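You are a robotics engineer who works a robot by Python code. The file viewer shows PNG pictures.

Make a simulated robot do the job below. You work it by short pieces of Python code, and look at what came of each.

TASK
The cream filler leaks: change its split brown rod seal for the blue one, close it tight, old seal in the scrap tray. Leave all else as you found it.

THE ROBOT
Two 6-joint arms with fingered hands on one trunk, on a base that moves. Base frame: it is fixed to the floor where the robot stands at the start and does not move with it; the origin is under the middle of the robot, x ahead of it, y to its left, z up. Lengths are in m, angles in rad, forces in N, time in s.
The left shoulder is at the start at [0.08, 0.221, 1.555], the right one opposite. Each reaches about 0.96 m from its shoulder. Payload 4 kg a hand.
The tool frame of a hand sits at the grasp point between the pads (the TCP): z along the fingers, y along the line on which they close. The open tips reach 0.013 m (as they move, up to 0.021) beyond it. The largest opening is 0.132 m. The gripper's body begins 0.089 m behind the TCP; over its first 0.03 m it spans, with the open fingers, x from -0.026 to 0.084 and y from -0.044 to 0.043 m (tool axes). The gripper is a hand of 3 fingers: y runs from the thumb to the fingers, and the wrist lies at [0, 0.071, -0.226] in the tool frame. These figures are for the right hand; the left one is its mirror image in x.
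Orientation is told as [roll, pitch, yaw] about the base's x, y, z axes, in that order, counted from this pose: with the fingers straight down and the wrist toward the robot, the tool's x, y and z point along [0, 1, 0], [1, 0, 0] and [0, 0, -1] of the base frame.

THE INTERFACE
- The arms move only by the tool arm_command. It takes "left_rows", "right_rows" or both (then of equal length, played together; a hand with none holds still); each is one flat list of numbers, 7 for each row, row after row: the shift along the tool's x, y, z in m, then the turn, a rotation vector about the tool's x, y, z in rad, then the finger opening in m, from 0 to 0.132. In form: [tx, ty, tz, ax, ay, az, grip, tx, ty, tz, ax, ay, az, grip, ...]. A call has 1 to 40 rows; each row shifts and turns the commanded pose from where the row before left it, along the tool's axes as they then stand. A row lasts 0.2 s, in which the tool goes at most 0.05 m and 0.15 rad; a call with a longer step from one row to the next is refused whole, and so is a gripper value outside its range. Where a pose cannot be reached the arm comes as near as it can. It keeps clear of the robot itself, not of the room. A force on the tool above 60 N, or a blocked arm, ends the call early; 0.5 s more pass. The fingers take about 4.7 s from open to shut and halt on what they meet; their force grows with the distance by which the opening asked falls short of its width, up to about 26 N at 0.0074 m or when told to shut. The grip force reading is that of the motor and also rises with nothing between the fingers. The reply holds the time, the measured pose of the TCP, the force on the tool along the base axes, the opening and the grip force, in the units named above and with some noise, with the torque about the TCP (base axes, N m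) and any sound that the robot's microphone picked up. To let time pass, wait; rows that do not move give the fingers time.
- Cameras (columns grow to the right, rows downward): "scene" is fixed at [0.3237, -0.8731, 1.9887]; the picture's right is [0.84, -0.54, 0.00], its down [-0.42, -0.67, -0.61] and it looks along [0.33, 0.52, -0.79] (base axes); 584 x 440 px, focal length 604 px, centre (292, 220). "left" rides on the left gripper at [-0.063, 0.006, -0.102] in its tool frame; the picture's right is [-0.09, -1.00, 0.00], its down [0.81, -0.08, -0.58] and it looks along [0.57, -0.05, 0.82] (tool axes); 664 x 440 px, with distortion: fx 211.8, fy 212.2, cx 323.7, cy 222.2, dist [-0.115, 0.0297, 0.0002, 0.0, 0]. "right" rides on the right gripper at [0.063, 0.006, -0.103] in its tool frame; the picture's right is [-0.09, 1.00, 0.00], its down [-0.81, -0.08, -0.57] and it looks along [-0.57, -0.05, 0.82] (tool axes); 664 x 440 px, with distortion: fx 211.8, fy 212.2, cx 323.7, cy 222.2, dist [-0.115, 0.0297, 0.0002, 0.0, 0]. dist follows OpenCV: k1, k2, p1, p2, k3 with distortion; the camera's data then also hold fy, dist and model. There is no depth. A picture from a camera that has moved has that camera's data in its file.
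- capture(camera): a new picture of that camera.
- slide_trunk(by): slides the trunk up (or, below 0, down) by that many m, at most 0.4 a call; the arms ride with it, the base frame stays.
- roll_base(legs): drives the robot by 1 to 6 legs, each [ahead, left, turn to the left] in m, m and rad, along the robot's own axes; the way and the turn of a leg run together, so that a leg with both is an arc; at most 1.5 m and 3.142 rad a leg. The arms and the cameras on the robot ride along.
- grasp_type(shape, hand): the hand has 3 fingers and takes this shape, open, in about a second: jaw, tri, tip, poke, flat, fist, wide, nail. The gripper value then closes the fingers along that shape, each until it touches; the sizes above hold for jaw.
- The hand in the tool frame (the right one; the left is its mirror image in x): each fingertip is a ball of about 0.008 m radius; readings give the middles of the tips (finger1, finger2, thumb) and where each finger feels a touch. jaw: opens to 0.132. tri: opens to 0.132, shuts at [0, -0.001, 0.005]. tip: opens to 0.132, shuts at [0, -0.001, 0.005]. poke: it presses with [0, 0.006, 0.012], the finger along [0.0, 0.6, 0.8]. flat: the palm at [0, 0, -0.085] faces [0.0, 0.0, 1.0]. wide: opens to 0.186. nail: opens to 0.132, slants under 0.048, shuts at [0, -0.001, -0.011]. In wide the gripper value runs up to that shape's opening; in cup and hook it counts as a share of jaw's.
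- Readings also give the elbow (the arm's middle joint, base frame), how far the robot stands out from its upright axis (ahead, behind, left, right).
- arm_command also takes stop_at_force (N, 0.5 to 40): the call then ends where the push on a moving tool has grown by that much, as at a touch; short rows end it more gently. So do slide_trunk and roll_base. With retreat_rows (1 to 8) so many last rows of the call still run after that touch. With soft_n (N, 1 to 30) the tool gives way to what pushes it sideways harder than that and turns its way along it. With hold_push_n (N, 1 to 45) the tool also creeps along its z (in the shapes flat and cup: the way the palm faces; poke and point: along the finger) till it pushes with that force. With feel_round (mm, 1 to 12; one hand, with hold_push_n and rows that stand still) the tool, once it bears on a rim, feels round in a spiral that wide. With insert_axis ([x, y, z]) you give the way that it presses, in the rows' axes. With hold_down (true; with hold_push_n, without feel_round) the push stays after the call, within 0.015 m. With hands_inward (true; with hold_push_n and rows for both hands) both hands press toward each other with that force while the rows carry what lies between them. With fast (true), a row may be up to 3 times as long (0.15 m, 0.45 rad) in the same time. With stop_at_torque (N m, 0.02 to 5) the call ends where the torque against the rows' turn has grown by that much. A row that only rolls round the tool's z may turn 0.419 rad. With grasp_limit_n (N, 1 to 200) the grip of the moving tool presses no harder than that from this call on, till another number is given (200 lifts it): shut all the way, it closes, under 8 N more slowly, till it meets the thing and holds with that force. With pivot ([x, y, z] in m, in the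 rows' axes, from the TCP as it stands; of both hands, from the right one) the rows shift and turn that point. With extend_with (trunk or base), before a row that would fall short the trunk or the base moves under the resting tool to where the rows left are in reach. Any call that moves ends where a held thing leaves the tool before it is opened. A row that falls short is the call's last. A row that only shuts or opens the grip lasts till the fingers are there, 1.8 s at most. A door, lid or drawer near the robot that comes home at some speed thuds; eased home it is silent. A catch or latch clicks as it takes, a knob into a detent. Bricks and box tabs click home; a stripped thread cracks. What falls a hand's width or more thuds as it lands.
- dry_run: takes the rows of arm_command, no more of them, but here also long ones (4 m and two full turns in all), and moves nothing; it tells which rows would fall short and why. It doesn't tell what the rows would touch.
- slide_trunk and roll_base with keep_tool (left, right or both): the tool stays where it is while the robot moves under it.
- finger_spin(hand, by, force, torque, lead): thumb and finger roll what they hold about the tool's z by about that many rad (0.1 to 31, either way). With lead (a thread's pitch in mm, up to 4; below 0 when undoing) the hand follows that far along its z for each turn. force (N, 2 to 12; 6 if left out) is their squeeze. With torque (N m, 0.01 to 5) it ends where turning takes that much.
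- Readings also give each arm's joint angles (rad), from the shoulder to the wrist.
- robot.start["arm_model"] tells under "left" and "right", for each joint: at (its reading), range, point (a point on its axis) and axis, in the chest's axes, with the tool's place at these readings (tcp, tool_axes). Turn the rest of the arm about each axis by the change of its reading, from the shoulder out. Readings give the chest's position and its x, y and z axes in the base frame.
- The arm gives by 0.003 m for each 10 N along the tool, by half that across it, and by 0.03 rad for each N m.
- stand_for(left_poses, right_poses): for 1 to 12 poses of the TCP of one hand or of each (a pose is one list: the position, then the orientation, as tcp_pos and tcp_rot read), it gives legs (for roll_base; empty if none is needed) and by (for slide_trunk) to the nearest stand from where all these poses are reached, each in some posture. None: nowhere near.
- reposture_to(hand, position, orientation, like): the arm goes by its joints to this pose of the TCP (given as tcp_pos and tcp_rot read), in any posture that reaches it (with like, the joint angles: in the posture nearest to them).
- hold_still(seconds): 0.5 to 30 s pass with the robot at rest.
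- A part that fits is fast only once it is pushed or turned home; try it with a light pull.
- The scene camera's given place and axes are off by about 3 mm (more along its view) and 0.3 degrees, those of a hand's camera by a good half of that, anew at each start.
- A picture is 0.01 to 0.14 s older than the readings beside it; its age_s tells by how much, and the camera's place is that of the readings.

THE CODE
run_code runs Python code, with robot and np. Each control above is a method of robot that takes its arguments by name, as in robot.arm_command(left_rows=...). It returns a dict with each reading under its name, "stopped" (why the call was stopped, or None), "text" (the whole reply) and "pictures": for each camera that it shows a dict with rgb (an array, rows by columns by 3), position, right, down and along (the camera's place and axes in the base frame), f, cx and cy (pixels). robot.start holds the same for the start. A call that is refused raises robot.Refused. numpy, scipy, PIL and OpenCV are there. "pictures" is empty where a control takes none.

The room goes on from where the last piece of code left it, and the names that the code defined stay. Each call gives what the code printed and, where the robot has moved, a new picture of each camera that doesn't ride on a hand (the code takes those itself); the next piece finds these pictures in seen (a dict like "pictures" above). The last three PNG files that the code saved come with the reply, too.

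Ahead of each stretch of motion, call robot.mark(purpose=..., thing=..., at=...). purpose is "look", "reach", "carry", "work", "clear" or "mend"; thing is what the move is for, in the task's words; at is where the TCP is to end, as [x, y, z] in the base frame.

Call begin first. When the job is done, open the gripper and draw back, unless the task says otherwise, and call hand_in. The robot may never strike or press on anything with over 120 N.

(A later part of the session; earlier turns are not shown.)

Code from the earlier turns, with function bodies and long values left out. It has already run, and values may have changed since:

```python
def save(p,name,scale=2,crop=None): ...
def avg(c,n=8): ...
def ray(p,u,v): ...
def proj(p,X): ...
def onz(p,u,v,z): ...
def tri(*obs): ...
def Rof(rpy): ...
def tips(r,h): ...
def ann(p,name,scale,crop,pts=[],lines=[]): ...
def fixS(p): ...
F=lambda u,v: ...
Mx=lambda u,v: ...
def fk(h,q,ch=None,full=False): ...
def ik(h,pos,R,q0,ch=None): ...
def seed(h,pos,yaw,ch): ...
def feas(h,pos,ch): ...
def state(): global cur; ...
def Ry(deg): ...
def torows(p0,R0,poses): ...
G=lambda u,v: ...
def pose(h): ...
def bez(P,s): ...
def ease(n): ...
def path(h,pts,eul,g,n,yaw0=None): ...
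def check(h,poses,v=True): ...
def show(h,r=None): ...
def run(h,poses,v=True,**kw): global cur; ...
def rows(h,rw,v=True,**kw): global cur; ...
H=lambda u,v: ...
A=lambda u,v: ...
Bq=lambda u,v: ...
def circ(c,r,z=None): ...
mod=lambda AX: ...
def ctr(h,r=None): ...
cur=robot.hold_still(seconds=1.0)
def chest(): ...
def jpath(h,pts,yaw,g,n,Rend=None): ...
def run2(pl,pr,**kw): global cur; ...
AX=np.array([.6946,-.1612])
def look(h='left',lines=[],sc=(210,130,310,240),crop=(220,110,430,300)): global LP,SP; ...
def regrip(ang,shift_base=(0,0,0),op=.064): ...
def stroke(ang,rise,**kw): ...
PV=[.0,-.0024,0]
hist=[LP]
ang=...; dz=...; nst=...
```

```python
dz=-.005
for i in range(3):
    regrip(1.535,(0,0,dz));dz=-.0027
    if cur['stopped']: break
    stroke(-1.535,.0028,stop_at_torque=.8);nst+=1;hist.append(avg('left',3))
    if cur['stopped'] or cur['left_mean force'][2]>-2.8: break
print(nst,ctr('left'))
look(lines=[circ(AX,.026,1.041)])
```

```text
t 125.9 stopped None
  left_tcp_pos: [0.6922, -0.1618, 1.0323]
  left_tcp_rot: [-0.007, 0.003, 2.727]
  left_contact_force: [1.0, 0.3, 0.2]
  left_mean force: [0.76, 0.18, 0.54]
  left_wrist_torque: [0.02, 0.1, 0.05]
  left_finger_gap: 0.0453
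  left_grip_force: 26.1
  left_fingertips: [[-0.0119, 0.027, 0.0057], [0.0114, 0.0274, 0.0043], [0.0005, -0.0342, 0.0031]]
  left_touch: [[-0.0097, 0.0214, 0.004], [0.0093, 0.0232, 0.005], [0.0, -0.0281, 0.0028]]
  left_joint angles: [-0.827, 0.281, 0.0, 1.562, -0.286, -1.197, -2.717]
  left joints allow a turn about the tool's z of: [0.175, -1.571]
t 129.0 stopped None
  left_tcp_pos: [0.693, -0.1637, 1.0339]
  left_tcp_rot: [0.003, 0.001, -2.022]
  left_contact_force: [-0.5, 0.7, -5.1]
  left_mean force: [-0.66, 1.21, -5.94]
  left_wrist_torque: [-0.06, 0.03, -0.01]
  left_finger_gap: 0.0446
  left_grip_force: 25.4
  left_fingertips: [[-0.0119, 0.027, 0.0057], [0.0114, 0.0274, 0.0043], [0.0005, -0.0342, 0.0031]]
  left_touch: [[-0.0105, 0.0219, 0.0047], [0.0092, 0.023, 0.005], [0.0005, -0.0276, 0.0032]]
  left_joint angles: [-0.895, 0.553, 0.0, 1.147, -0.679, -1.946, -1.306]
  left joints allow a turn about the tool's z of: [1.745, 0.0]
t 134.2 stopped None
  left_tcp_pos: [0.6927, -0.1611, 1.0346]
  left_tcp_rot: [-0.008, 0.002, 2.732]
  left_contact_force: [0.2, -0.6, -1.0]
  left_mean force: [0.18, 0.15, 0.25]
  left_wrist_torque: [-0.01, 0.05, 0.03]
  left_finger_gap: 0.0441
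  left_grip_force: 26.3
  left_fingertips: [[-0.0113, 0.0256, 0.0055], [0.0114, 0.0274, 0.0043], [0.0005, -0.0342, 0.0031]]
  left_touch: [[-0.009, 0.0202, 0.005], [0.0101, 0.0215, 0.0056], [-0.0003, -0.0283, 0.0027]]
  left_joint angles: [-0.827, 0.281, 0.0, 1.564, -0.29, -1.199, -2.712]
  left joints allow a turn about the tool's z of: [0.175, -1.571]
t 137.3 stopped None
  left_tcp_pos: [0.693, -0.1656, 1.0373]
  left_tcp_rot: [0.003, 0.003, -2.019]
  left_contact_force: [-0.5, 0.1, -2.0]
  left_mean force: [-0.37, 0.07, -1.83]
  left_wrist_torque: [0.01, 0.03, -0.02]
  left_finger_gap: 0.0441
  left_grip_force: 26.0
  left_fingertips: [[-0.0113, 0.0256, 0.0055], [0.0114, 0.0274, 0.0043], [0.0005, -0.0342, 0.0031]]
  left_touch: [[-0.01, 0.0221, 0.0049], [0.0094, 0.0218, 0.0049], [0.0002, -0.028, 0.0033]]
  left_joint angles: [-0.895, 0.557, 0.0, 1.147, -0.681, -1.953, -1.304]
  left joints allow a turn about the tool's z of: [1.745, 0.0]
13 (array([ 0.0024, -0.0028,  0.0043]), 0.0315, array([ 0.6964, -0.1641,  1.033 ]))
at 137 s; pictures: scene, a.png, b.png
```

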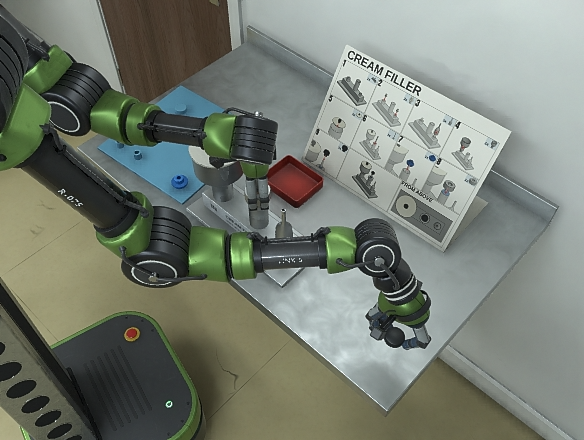

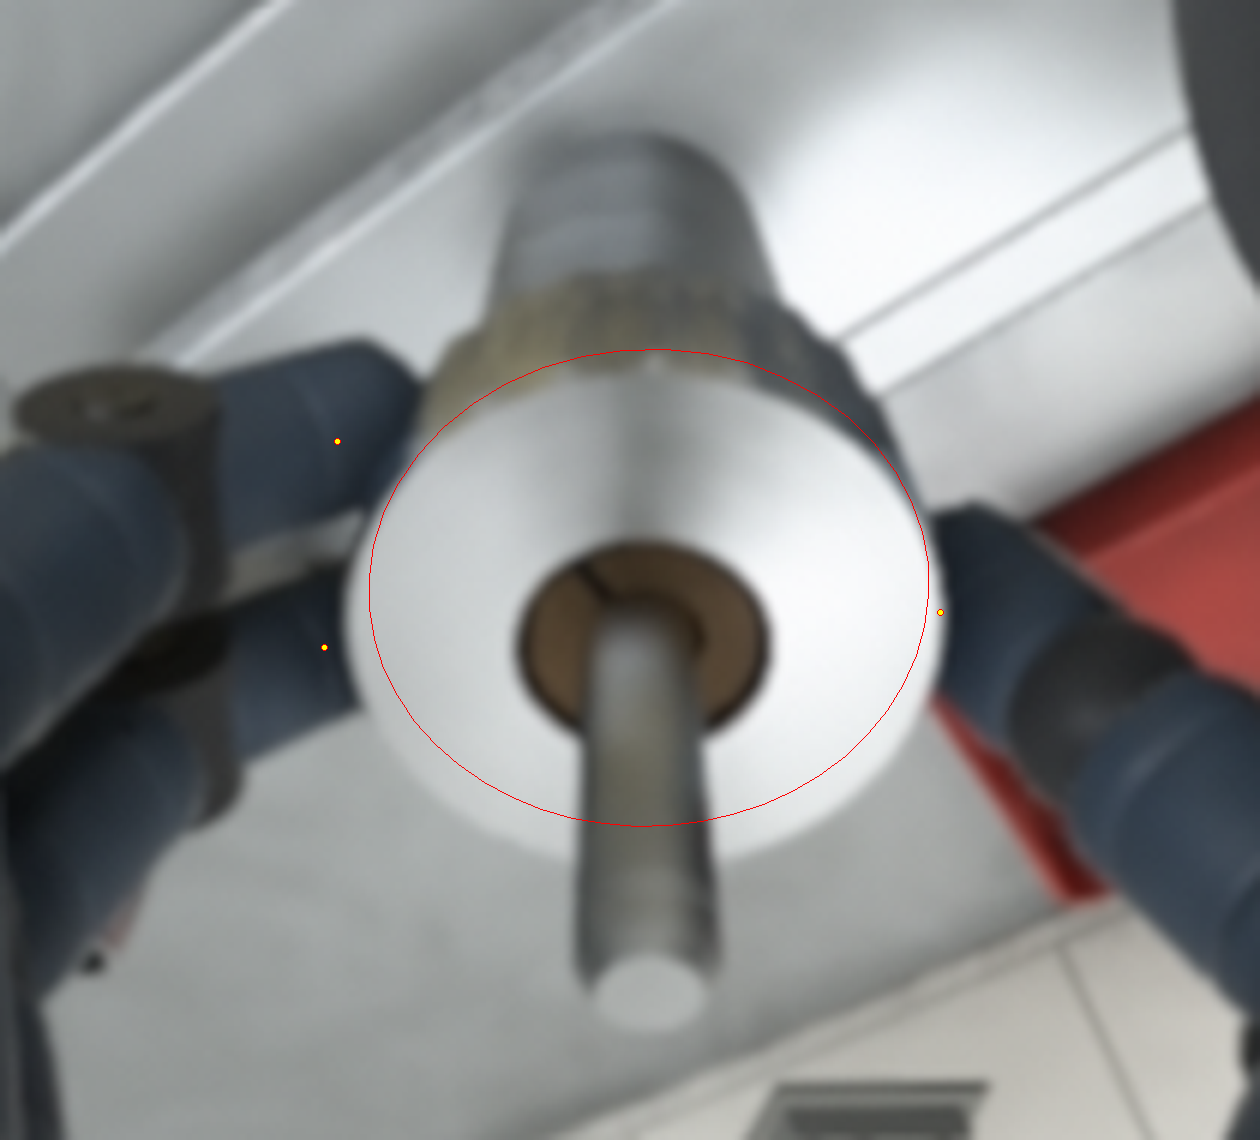

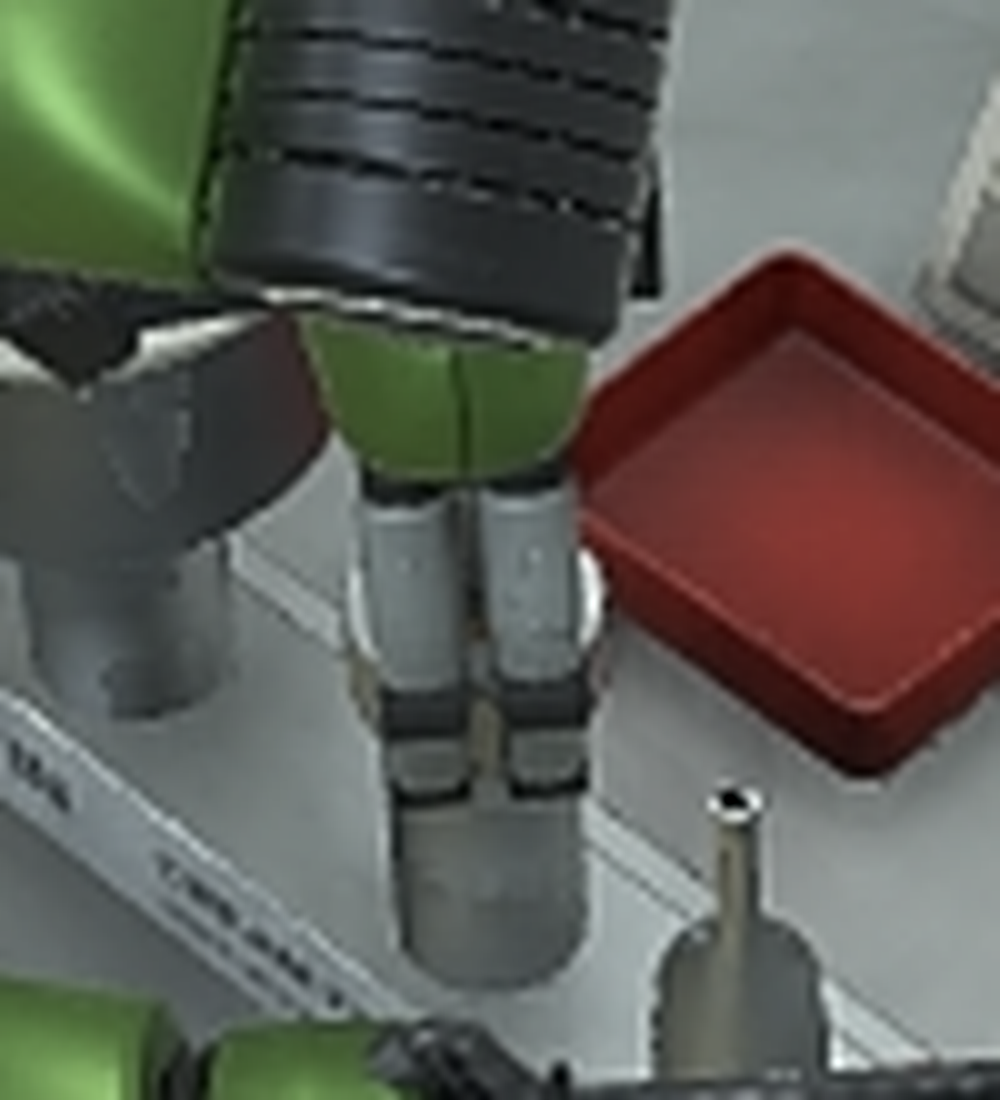

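```python
cap_free=cur;Lcf=LP
PV=[.0003,-.0026,0]
rw=[[0,0,-.003,0,0,0,0],[0,0,-.004,0,0,0,0],[0,0,-.005,0,0,.04,0]]+[[0,0,-.005,0,0,.07,0]]*12+[[0,0,-.005,0,0,.0,0]]*2
print(robot.dry_run(left_rows=np.ravel(rw).tolist())['text'])
robot.mark(purpose='carry',thing='screw cap',at=[0.735,0.14,0.901])
rows('left',rw,pivot=PV,stop_at_force=6)
look(lines=[circ([*AX,1.084],.005)],sc=(200,110,310,240),crop=(220,100,430,290));Lcu=LP;cap_up=cur
```

```text
every row is in reach
left fingertips at the last pose, as now bent (base frame): [[0.666, -0.159, 1.114], [0.67, -0.182, 1.114], [0.727, -0.156, 1.117]]
t 141.3 stopped None
  left_tcp_pos: [0.6919, -0.1625, 1.1202]
  left_tcp_rot: [-0.001, 0.003, -2.9]
  left_contact_force: [0.3, -0.4, -1.1]
  left_wrist_torque: [0.03, 0.0, 0.02]
  left_finger_gap: 0.0441
  left_grip_force: 25.6
  left_fingertips: [[-0.0113, 0.0256, 0.0055], [0.0114, 0.0274, 0.0043], [0.0005, -0.0342, 0.0031]]
  left_touch: [[-0.01, 0.0214, 0.005], [0.0102, 0.0226, 0.0048], [0.0, -0.0287, 0.0025]]
  left_joint angles: [-0.895, 0.422, 0.0, 1.611, -0.63, -1.665, -2.187]
  left joints allow a turn about the tool's z of: [0.873, -0.524]
at 141 s; pictures: scene, a.png, b.png
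```

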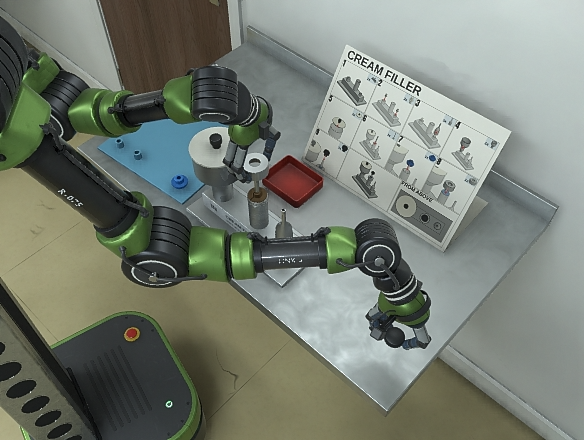

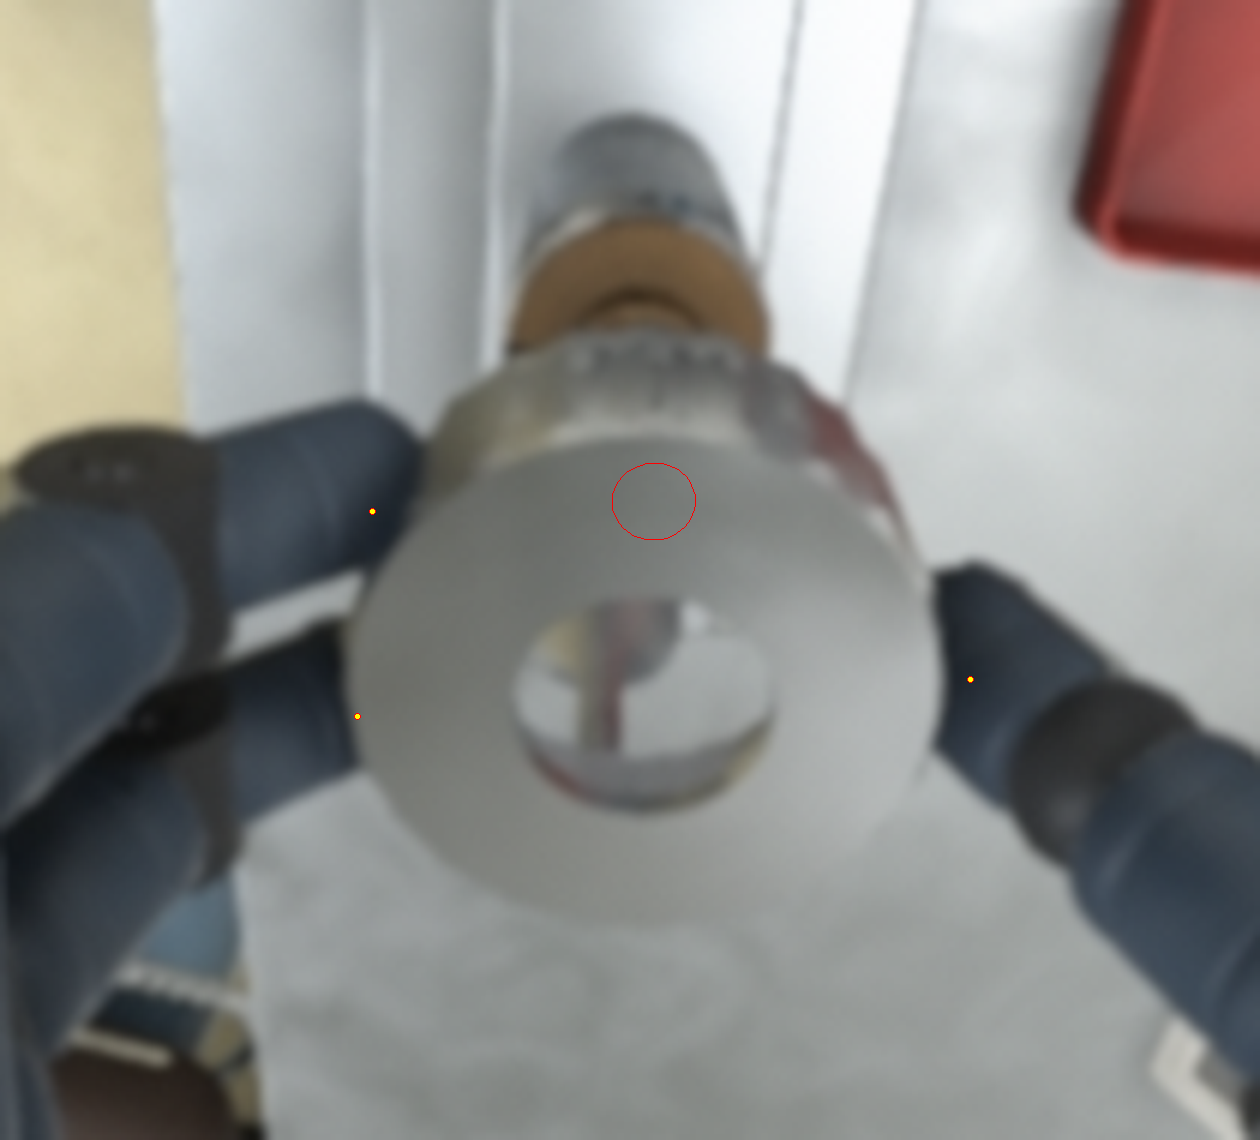

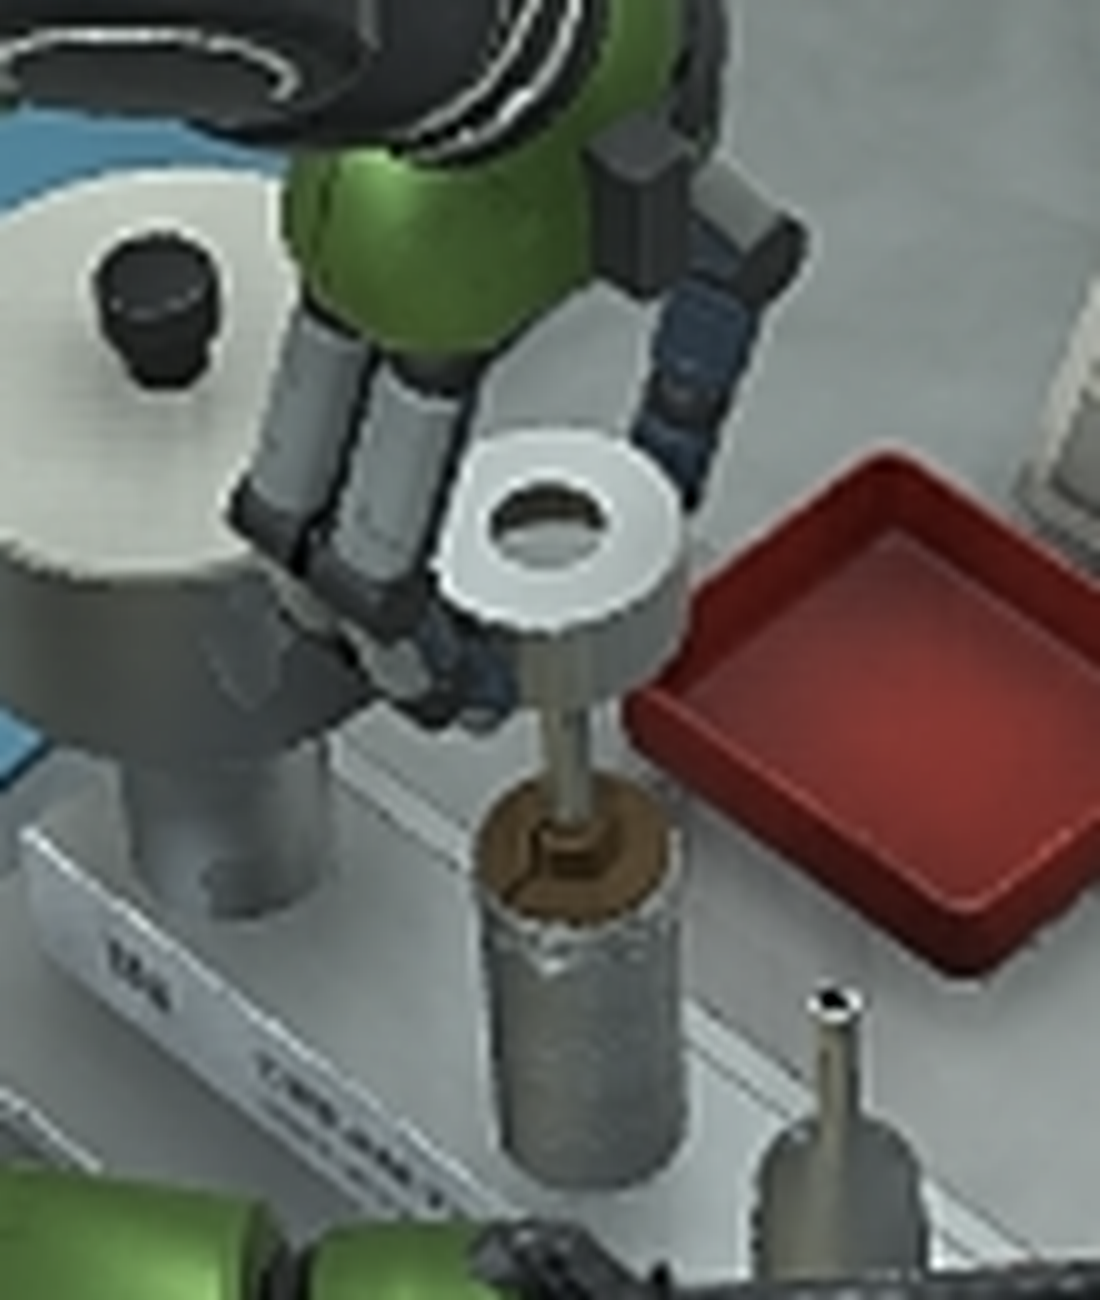

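```python
S7=SP
HP=np.array([[x,y,z] for x in(-.028,.028) for y,z in[(.05,.016),(-.05,.016),(0,.016),(.068,-.045),(-.068,-.045),(.045,-.1),(-.045,-.1)]]+[[-.085,y,-.088] for y in(-.015,.02)])
def clear(poses,h='left'):
    hp=HP*([1,1,1] if h=='left' else [-1,1,1]);out={}
    for n,(c,r,top) in dict(hopper=((.665,-.046),.061,1.089),lidknob=((.665,-.046),.014,1.12),rod=(AX,.006,1.086),nozzle=((.714,-.233),.02,1.045)).items():
        d=[]
        for p,R,g in poses:
            X=p+hp@R.T;d.append(np.hypot(np.maximum(np.linalg.norm(X[:,:2]-c,axis=1)-r,0),np.maximum(X[:,2]-top,0)).min())
        out[n]=round(min(d),3)
    return out
def ok(h,pl):
    t=robot.dry_run(**{h+'_rows':torows(*pose(h),pl)})['text']
    if 'fall short' in t: print(t)
    return 'fall short' not in t
CP=np.array([.735,.14,.915])
pl=path('left',[[.77,-.14,1.16],[.82,.04,1.16],[.735,.15,1.09],CP],[[0,0,-166]],0,17)
c=clear(pl);print(c)
if ok('left',pl) and min(c.values())>.012:
    run('left',pl)
    rows('left',[[0,0,.003,0,0,0,0]]*9+[[0]*7]*2,stop_at_force=3)
    look(sc=(130,70,270,210),crop=(0,0,664,440));save(LP,'a.png',2.5)
```

```text
{'hopper': np.float64(0.02), 'lidknob': np.float64(0.031), 'rod': np.float64(0.03), 'nozzle': np.float64(0.067)}
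t 145.8 stopped None
  left_tcp_pos: [0.7373, 0.1411, 0.9144]
  left_tcp_rot: [-0.001, 0.005, -2.9]
  left_contact_force: [0.1, 0.0, -1.7]
  left_wrist_torque: [-0.02, -0.02, 0.01]
  left_finger_gap: 0.0443
  left_grip_force: 25.9
  left_fingertips: [[-0.0113, 0.0256, 0.0055], [0.0114, 0.0274, 0.0043], [0.0005, -0.0342, 0.0031]]
  left_touch: [[-0.0099, 0.0205, 0.0048], [0.01, 0.0222, 0.0051], [0.0004, -0.0277, 0.0032]]
  left_joint angles: [-0.258, -0.005, 0.0, 1.574, -0.386, -0.963, -2.52]
  left joints allow a turn about the tool's z of: [0.349, -1.92]
t 147.5 stopped stopped in row 6 (left hand): the force on the tool changed by as much as was asked; the commanded pose now lies on the row's line, as far along as the tool got
  left_tcp_pos: [0.7378, 0.1387, 0.9016]
  left_tcp_rot: [-0.001, 0.002, -2.9]
  left_contact_force: [-1.3, 0.6, 0.5]
  left_wrist_torque: [0.01, 0.05, 0.0]
  left_finger_gap: 0.0446
  left_grip_force: 25.7
  left_fingertips: [[-0.0113, 0.0256, 0.0055], [0.0114, 0.0274, 0.0043], [0.0005, -0.0342, 0.0031]]
  left_touch: [[-0.0097, 0.0204, 0.0049], [0.0099, 0.0213, 0.0051], [-0.0005, -0.0274, 0.0034]]
  left_joint angles: [-0.262, 0.003, 0.0, 1.529, -0.398, -0.932, -2.499]
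  left joints allow a turn about the tool's z of: [0.349, -2.094]
  stopped in row 6 (left hand): the force on the tool changed by as much as was asked; the commanded pose now lies on the row's line, as far along as the tool got
at 148 s; pictures: scene, b.png, a.png
```

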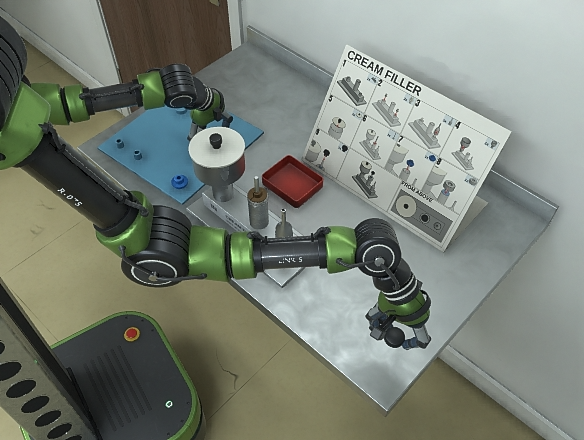

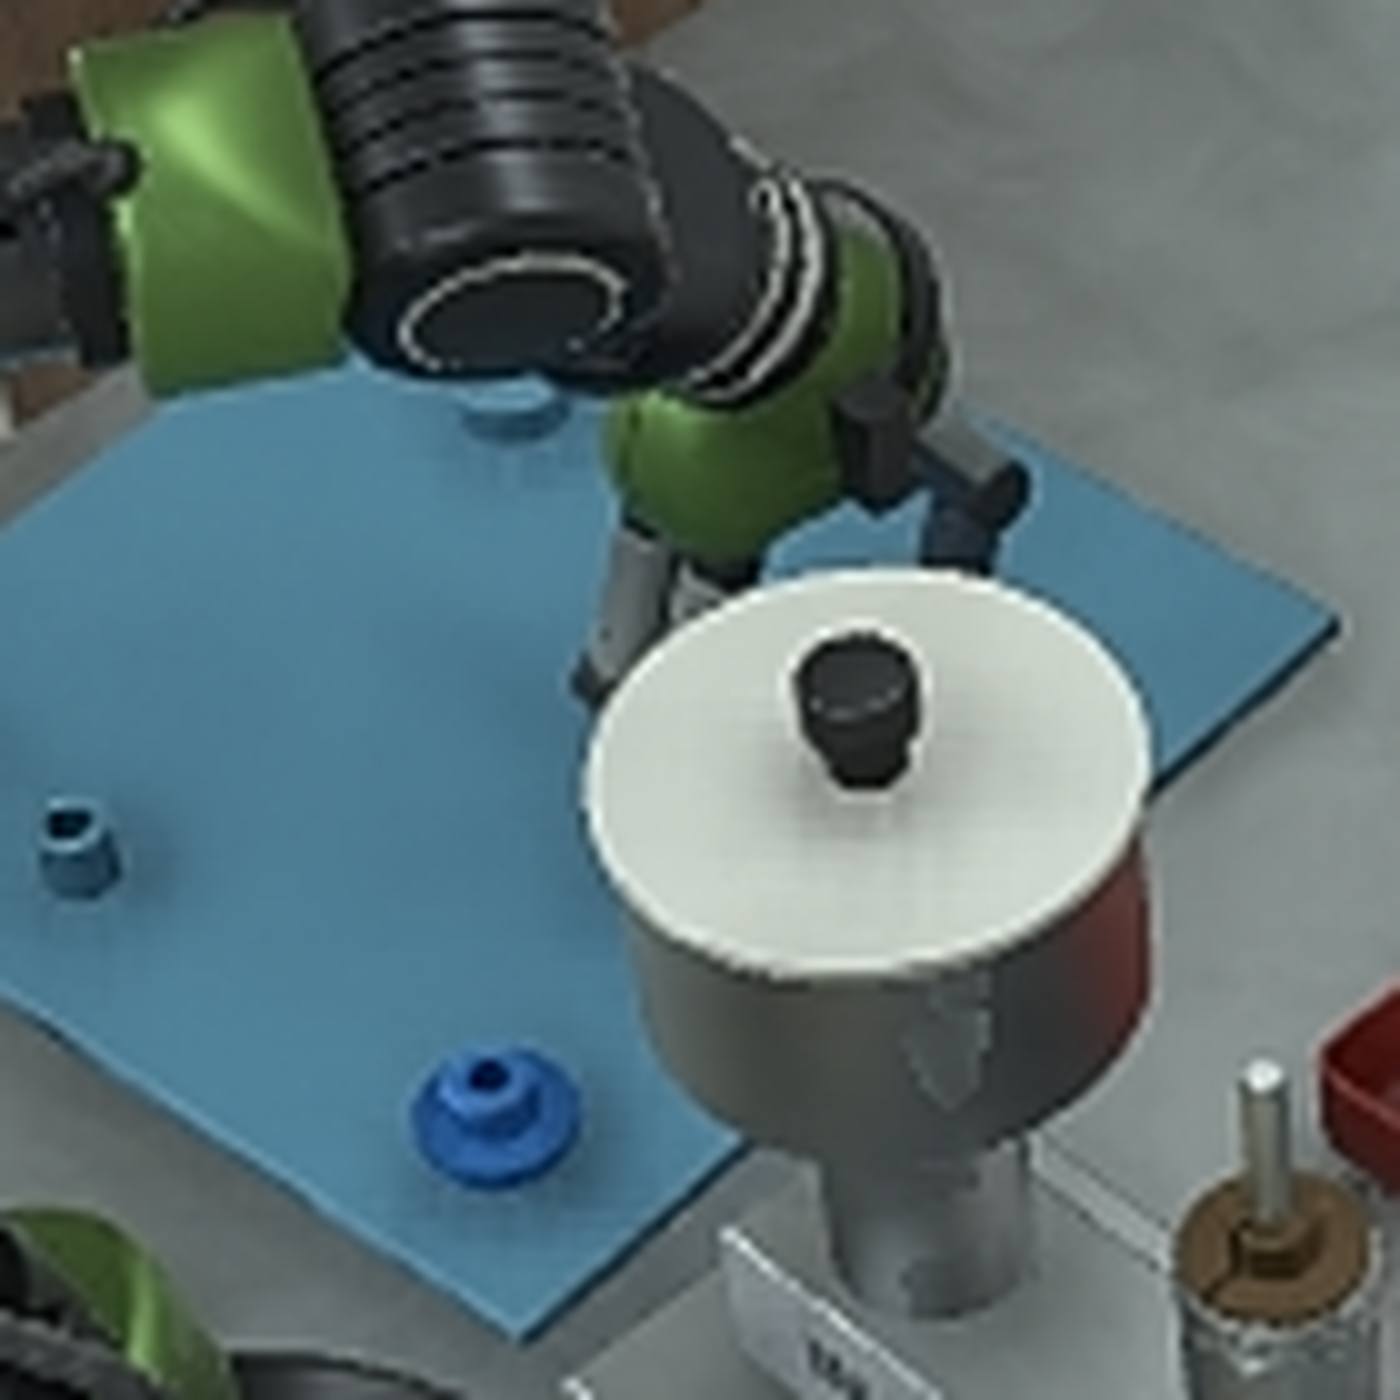

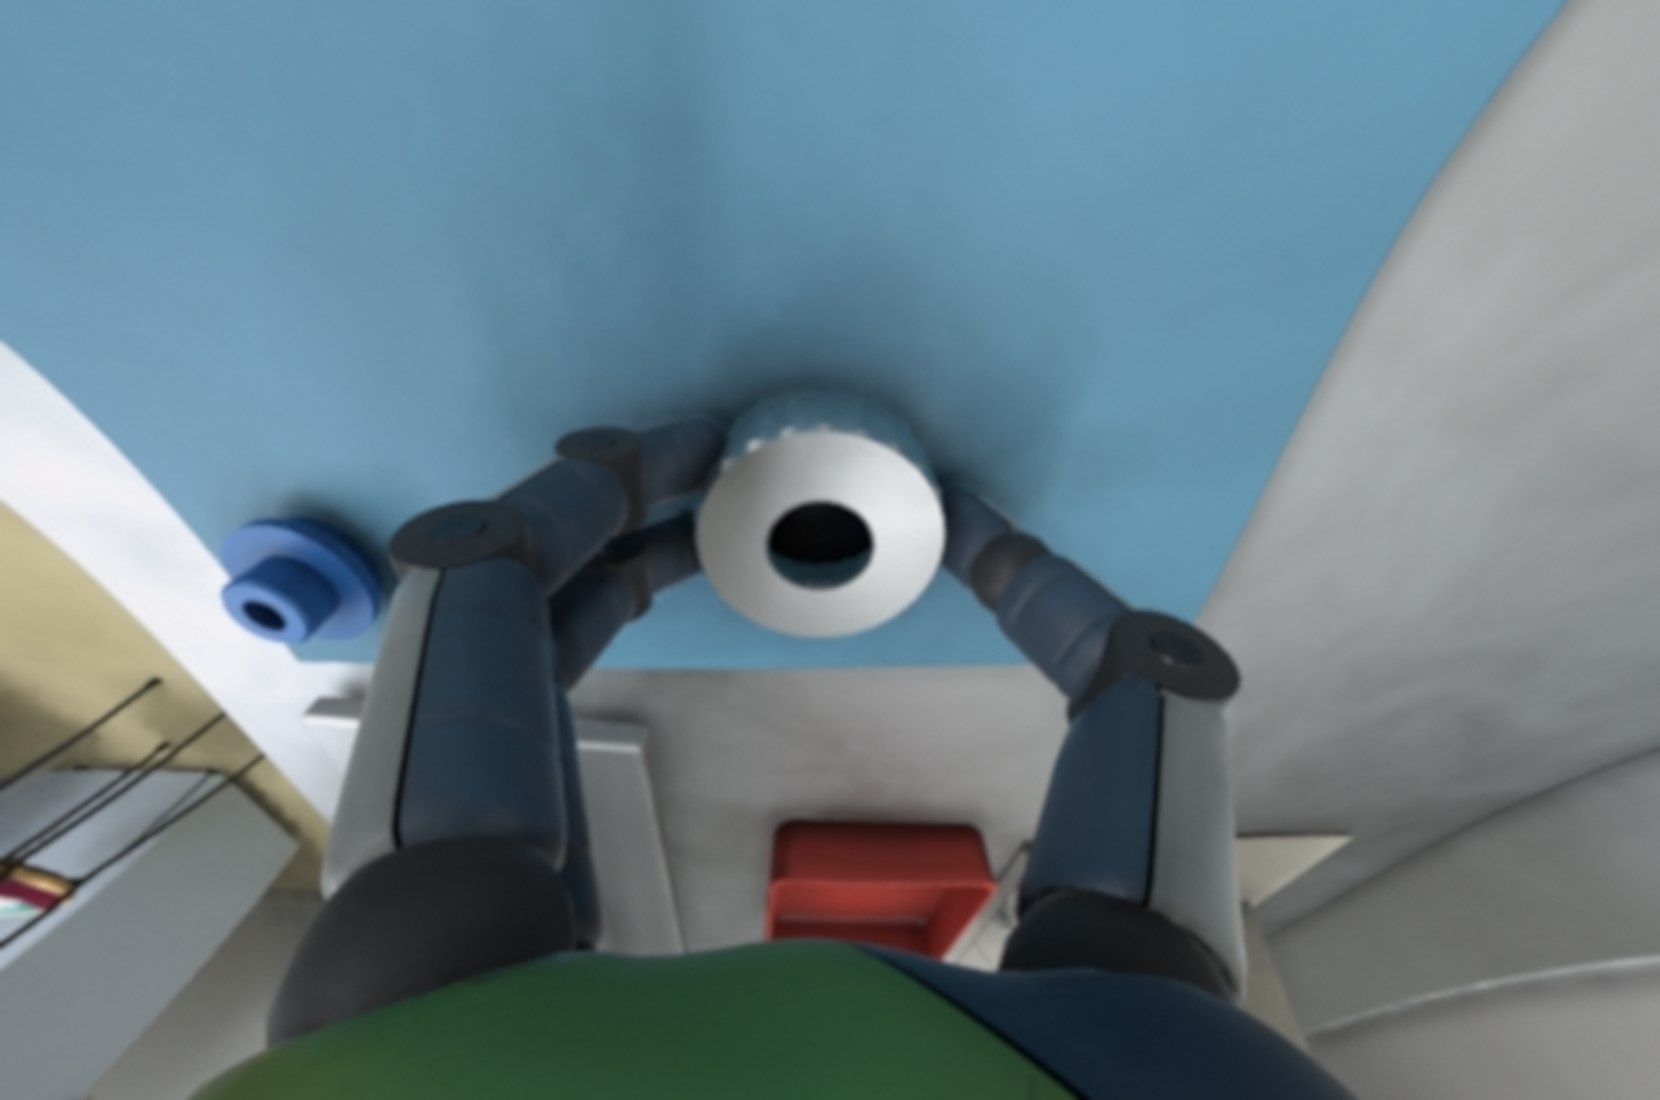

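```python
cap_mat=cur;Lcm=LP;S8=SP
sb,e=tri((Lcm,*H(262,614)),(S8,130+488/10-.5,70+1075/10-.5));print('boss top',sb,e)
def sealmod(c,zt,hb=.014,tf=.004): return [circ(c,.011,zt),circ(c,.0055,zt),circ(c,.011,zt-hb),circ(c,.0205,zt-hb),circ(c,.0205,zt-hb-tf)]
ann(Lcm,'a.png',14,(75,185,175,275),lines=sealmod(sb,sb[2])+[circ(sb,.016,.885)])
ann(S8,'b.png',25,(160,165,200,200),lines=sealmod(sb,sb[2]))
ann(S8,'c.png',25,(238,172,278,212),lines=sealmod(AX,1.041))
```

```text
boss top [0.6097 0.0748 0.9113] [0.002, 0.002]
at 148 s; pictures: a.png, b.png, c.png
```

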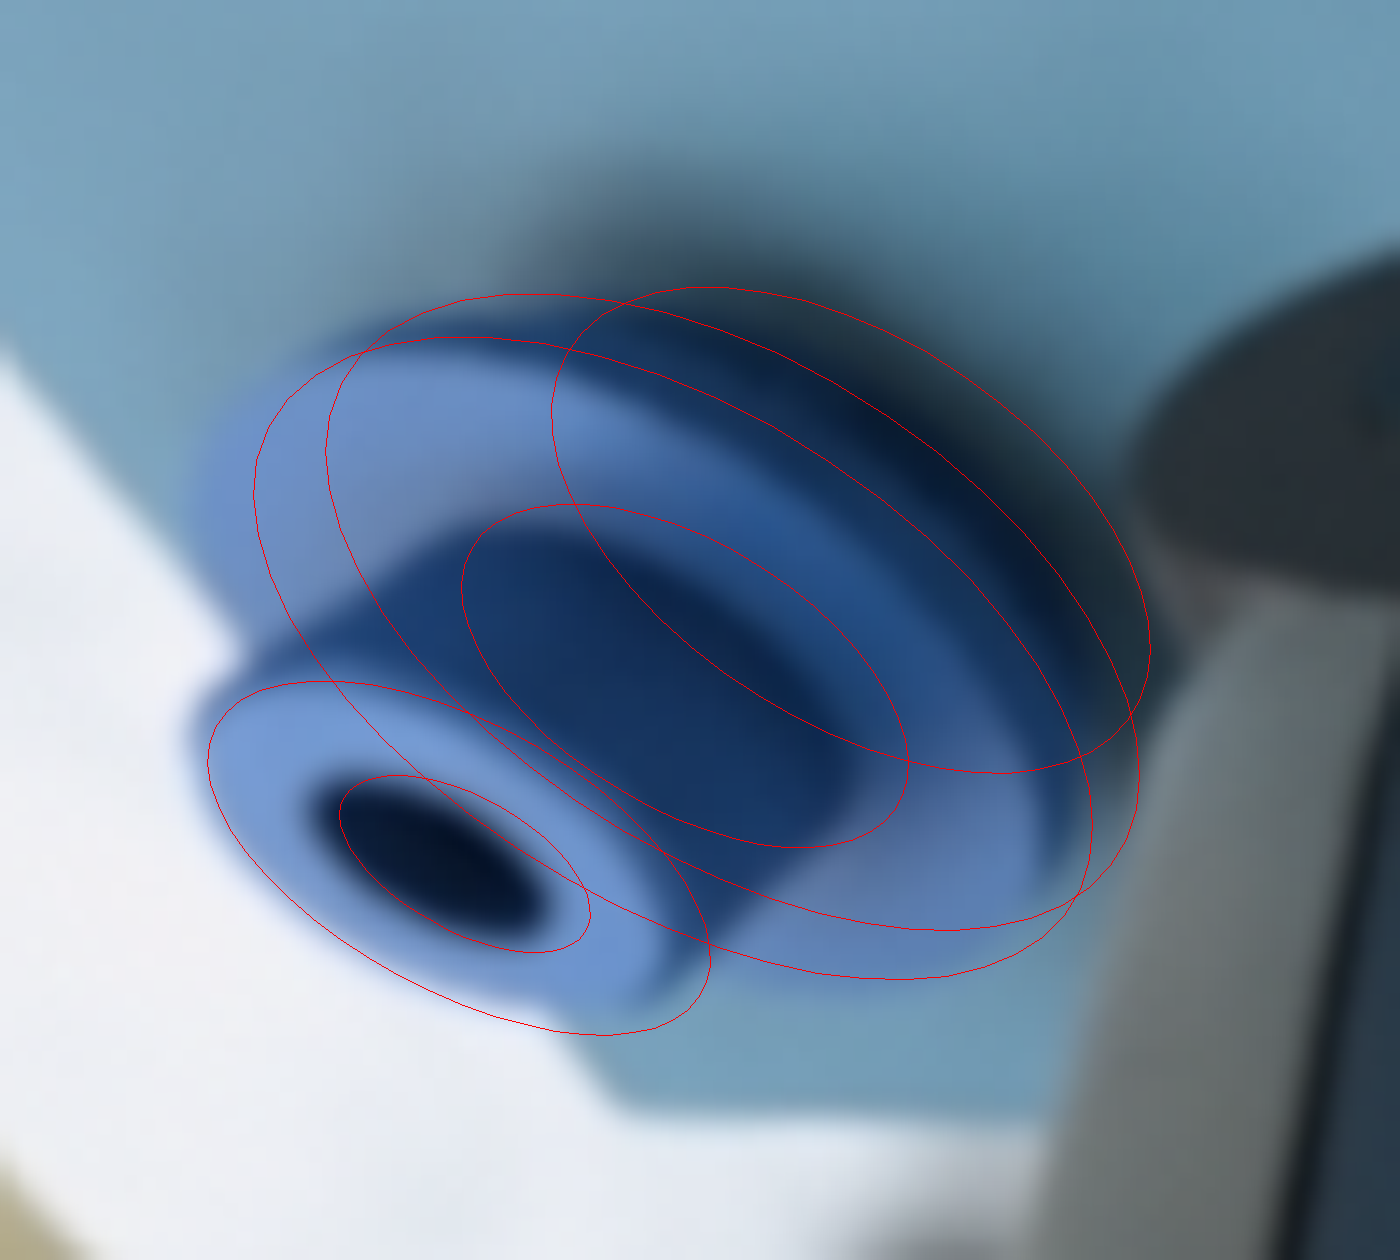

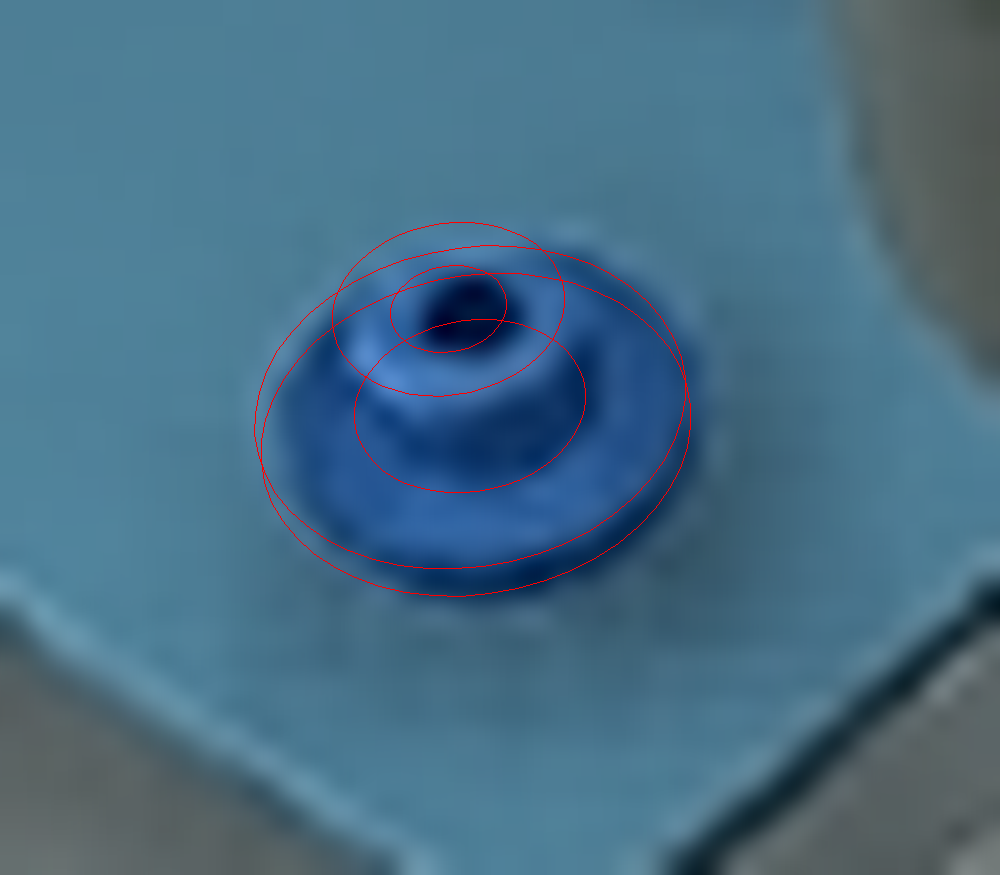

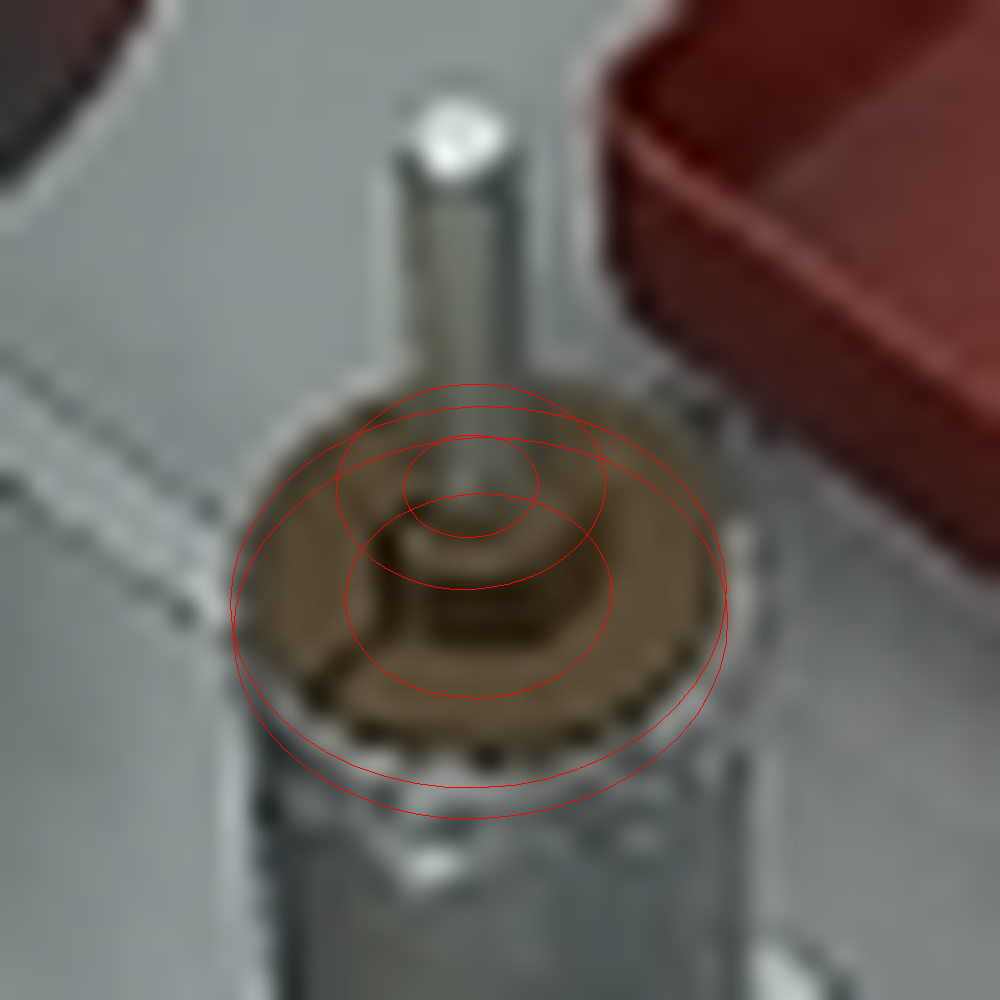

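```python
robot.mark(purpose='clear',thing='screw cap',at=[.738,.139,.95])
rows('left',[[0,0,0,0,0,0,.068]],v=False)
AX=np.array([.6948,-.1622])
ts=np.r_[AX,1.058]+Ry(-166)@[0,.0025,0]
pl=path('left',[[.738,.15,1.10],[.83,.04,1.16],[.76,-.13,1.19],[ts[0],ts[1],1.18],[ts[0],ts[1],1.10]],[[0,0,-166]],.068,20)
pl=[(p,R,.068 if i<4 else .04) for i,(p,R,g) in enumerate(pl)]
pl=pl[:-2]+[(np.r_[ts[:2],z],Ry(-166),.04) for z in(1.105,1.088,1.073,1.063,1.058)]
for p,R,g in pl[-10:]: print(p)
c=clear(pl);print(c)
if ok('left',pl) and min(c.values())>.012:
    robot.mark(purpose='reach',thing='split brown rod seal',at=[ts[0],ts[1],1.043])
    run('left',pl)
    look(lines=sealmod(AX,1.042,.011,.003)+[circ([*AX,1.084],.005)])
```

```text
[ 0.727  -0.1257  1.1622]
[ 0.7159 -0.1408  1.156 ]
[ 0.706  -0.1518  1.1463]
[ 0.6982 -0.1588  1.1327]
[ 0.6937 -0.162   1.1169]
[ 0.6924 -0.1628  1.105 ]
[ 0.6924 -0.1628  1.088 ]
[ 0.6924 -0.1628  1.073 ]
[ 0.6924 -0.1628  1.063 ]
[ 0.6924 -0.1628  1.058 ]
{'hopper': np.float64(0.026), 'lidknob': np.float64(0.034), 'rod': np.float64(0.022), 'nozzle': np.float64(0.026)}
t 153.8 stopped None
  left_tcp_pos: [0.6923, -0.1634, 1.0582]
  left_tcp_rot: [0.001, -0.001, -2.9]
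  left_contact_force: [-0.1, -0.1, -0.5]
  left_wrist_torque: [-0.01, 0.01, 0.0]
  left_finger_gap: 0.0388
  left_grip_force: 0.0
  left_fingertips: [[-0.0121, 0.027, 0.0053], [0.0121, 0.0269, 0.005], [-0.0005, -0.0288, 0.0044]]
  left_joint angles: [-0.89, 0.384, 0.0, 1.484, -0.621, -1.531, -2.093]
  left joints allow a turn about the tool's z of: [0.873, -0.873]
at 154 s; pictures: scene, a.png, b.png
```

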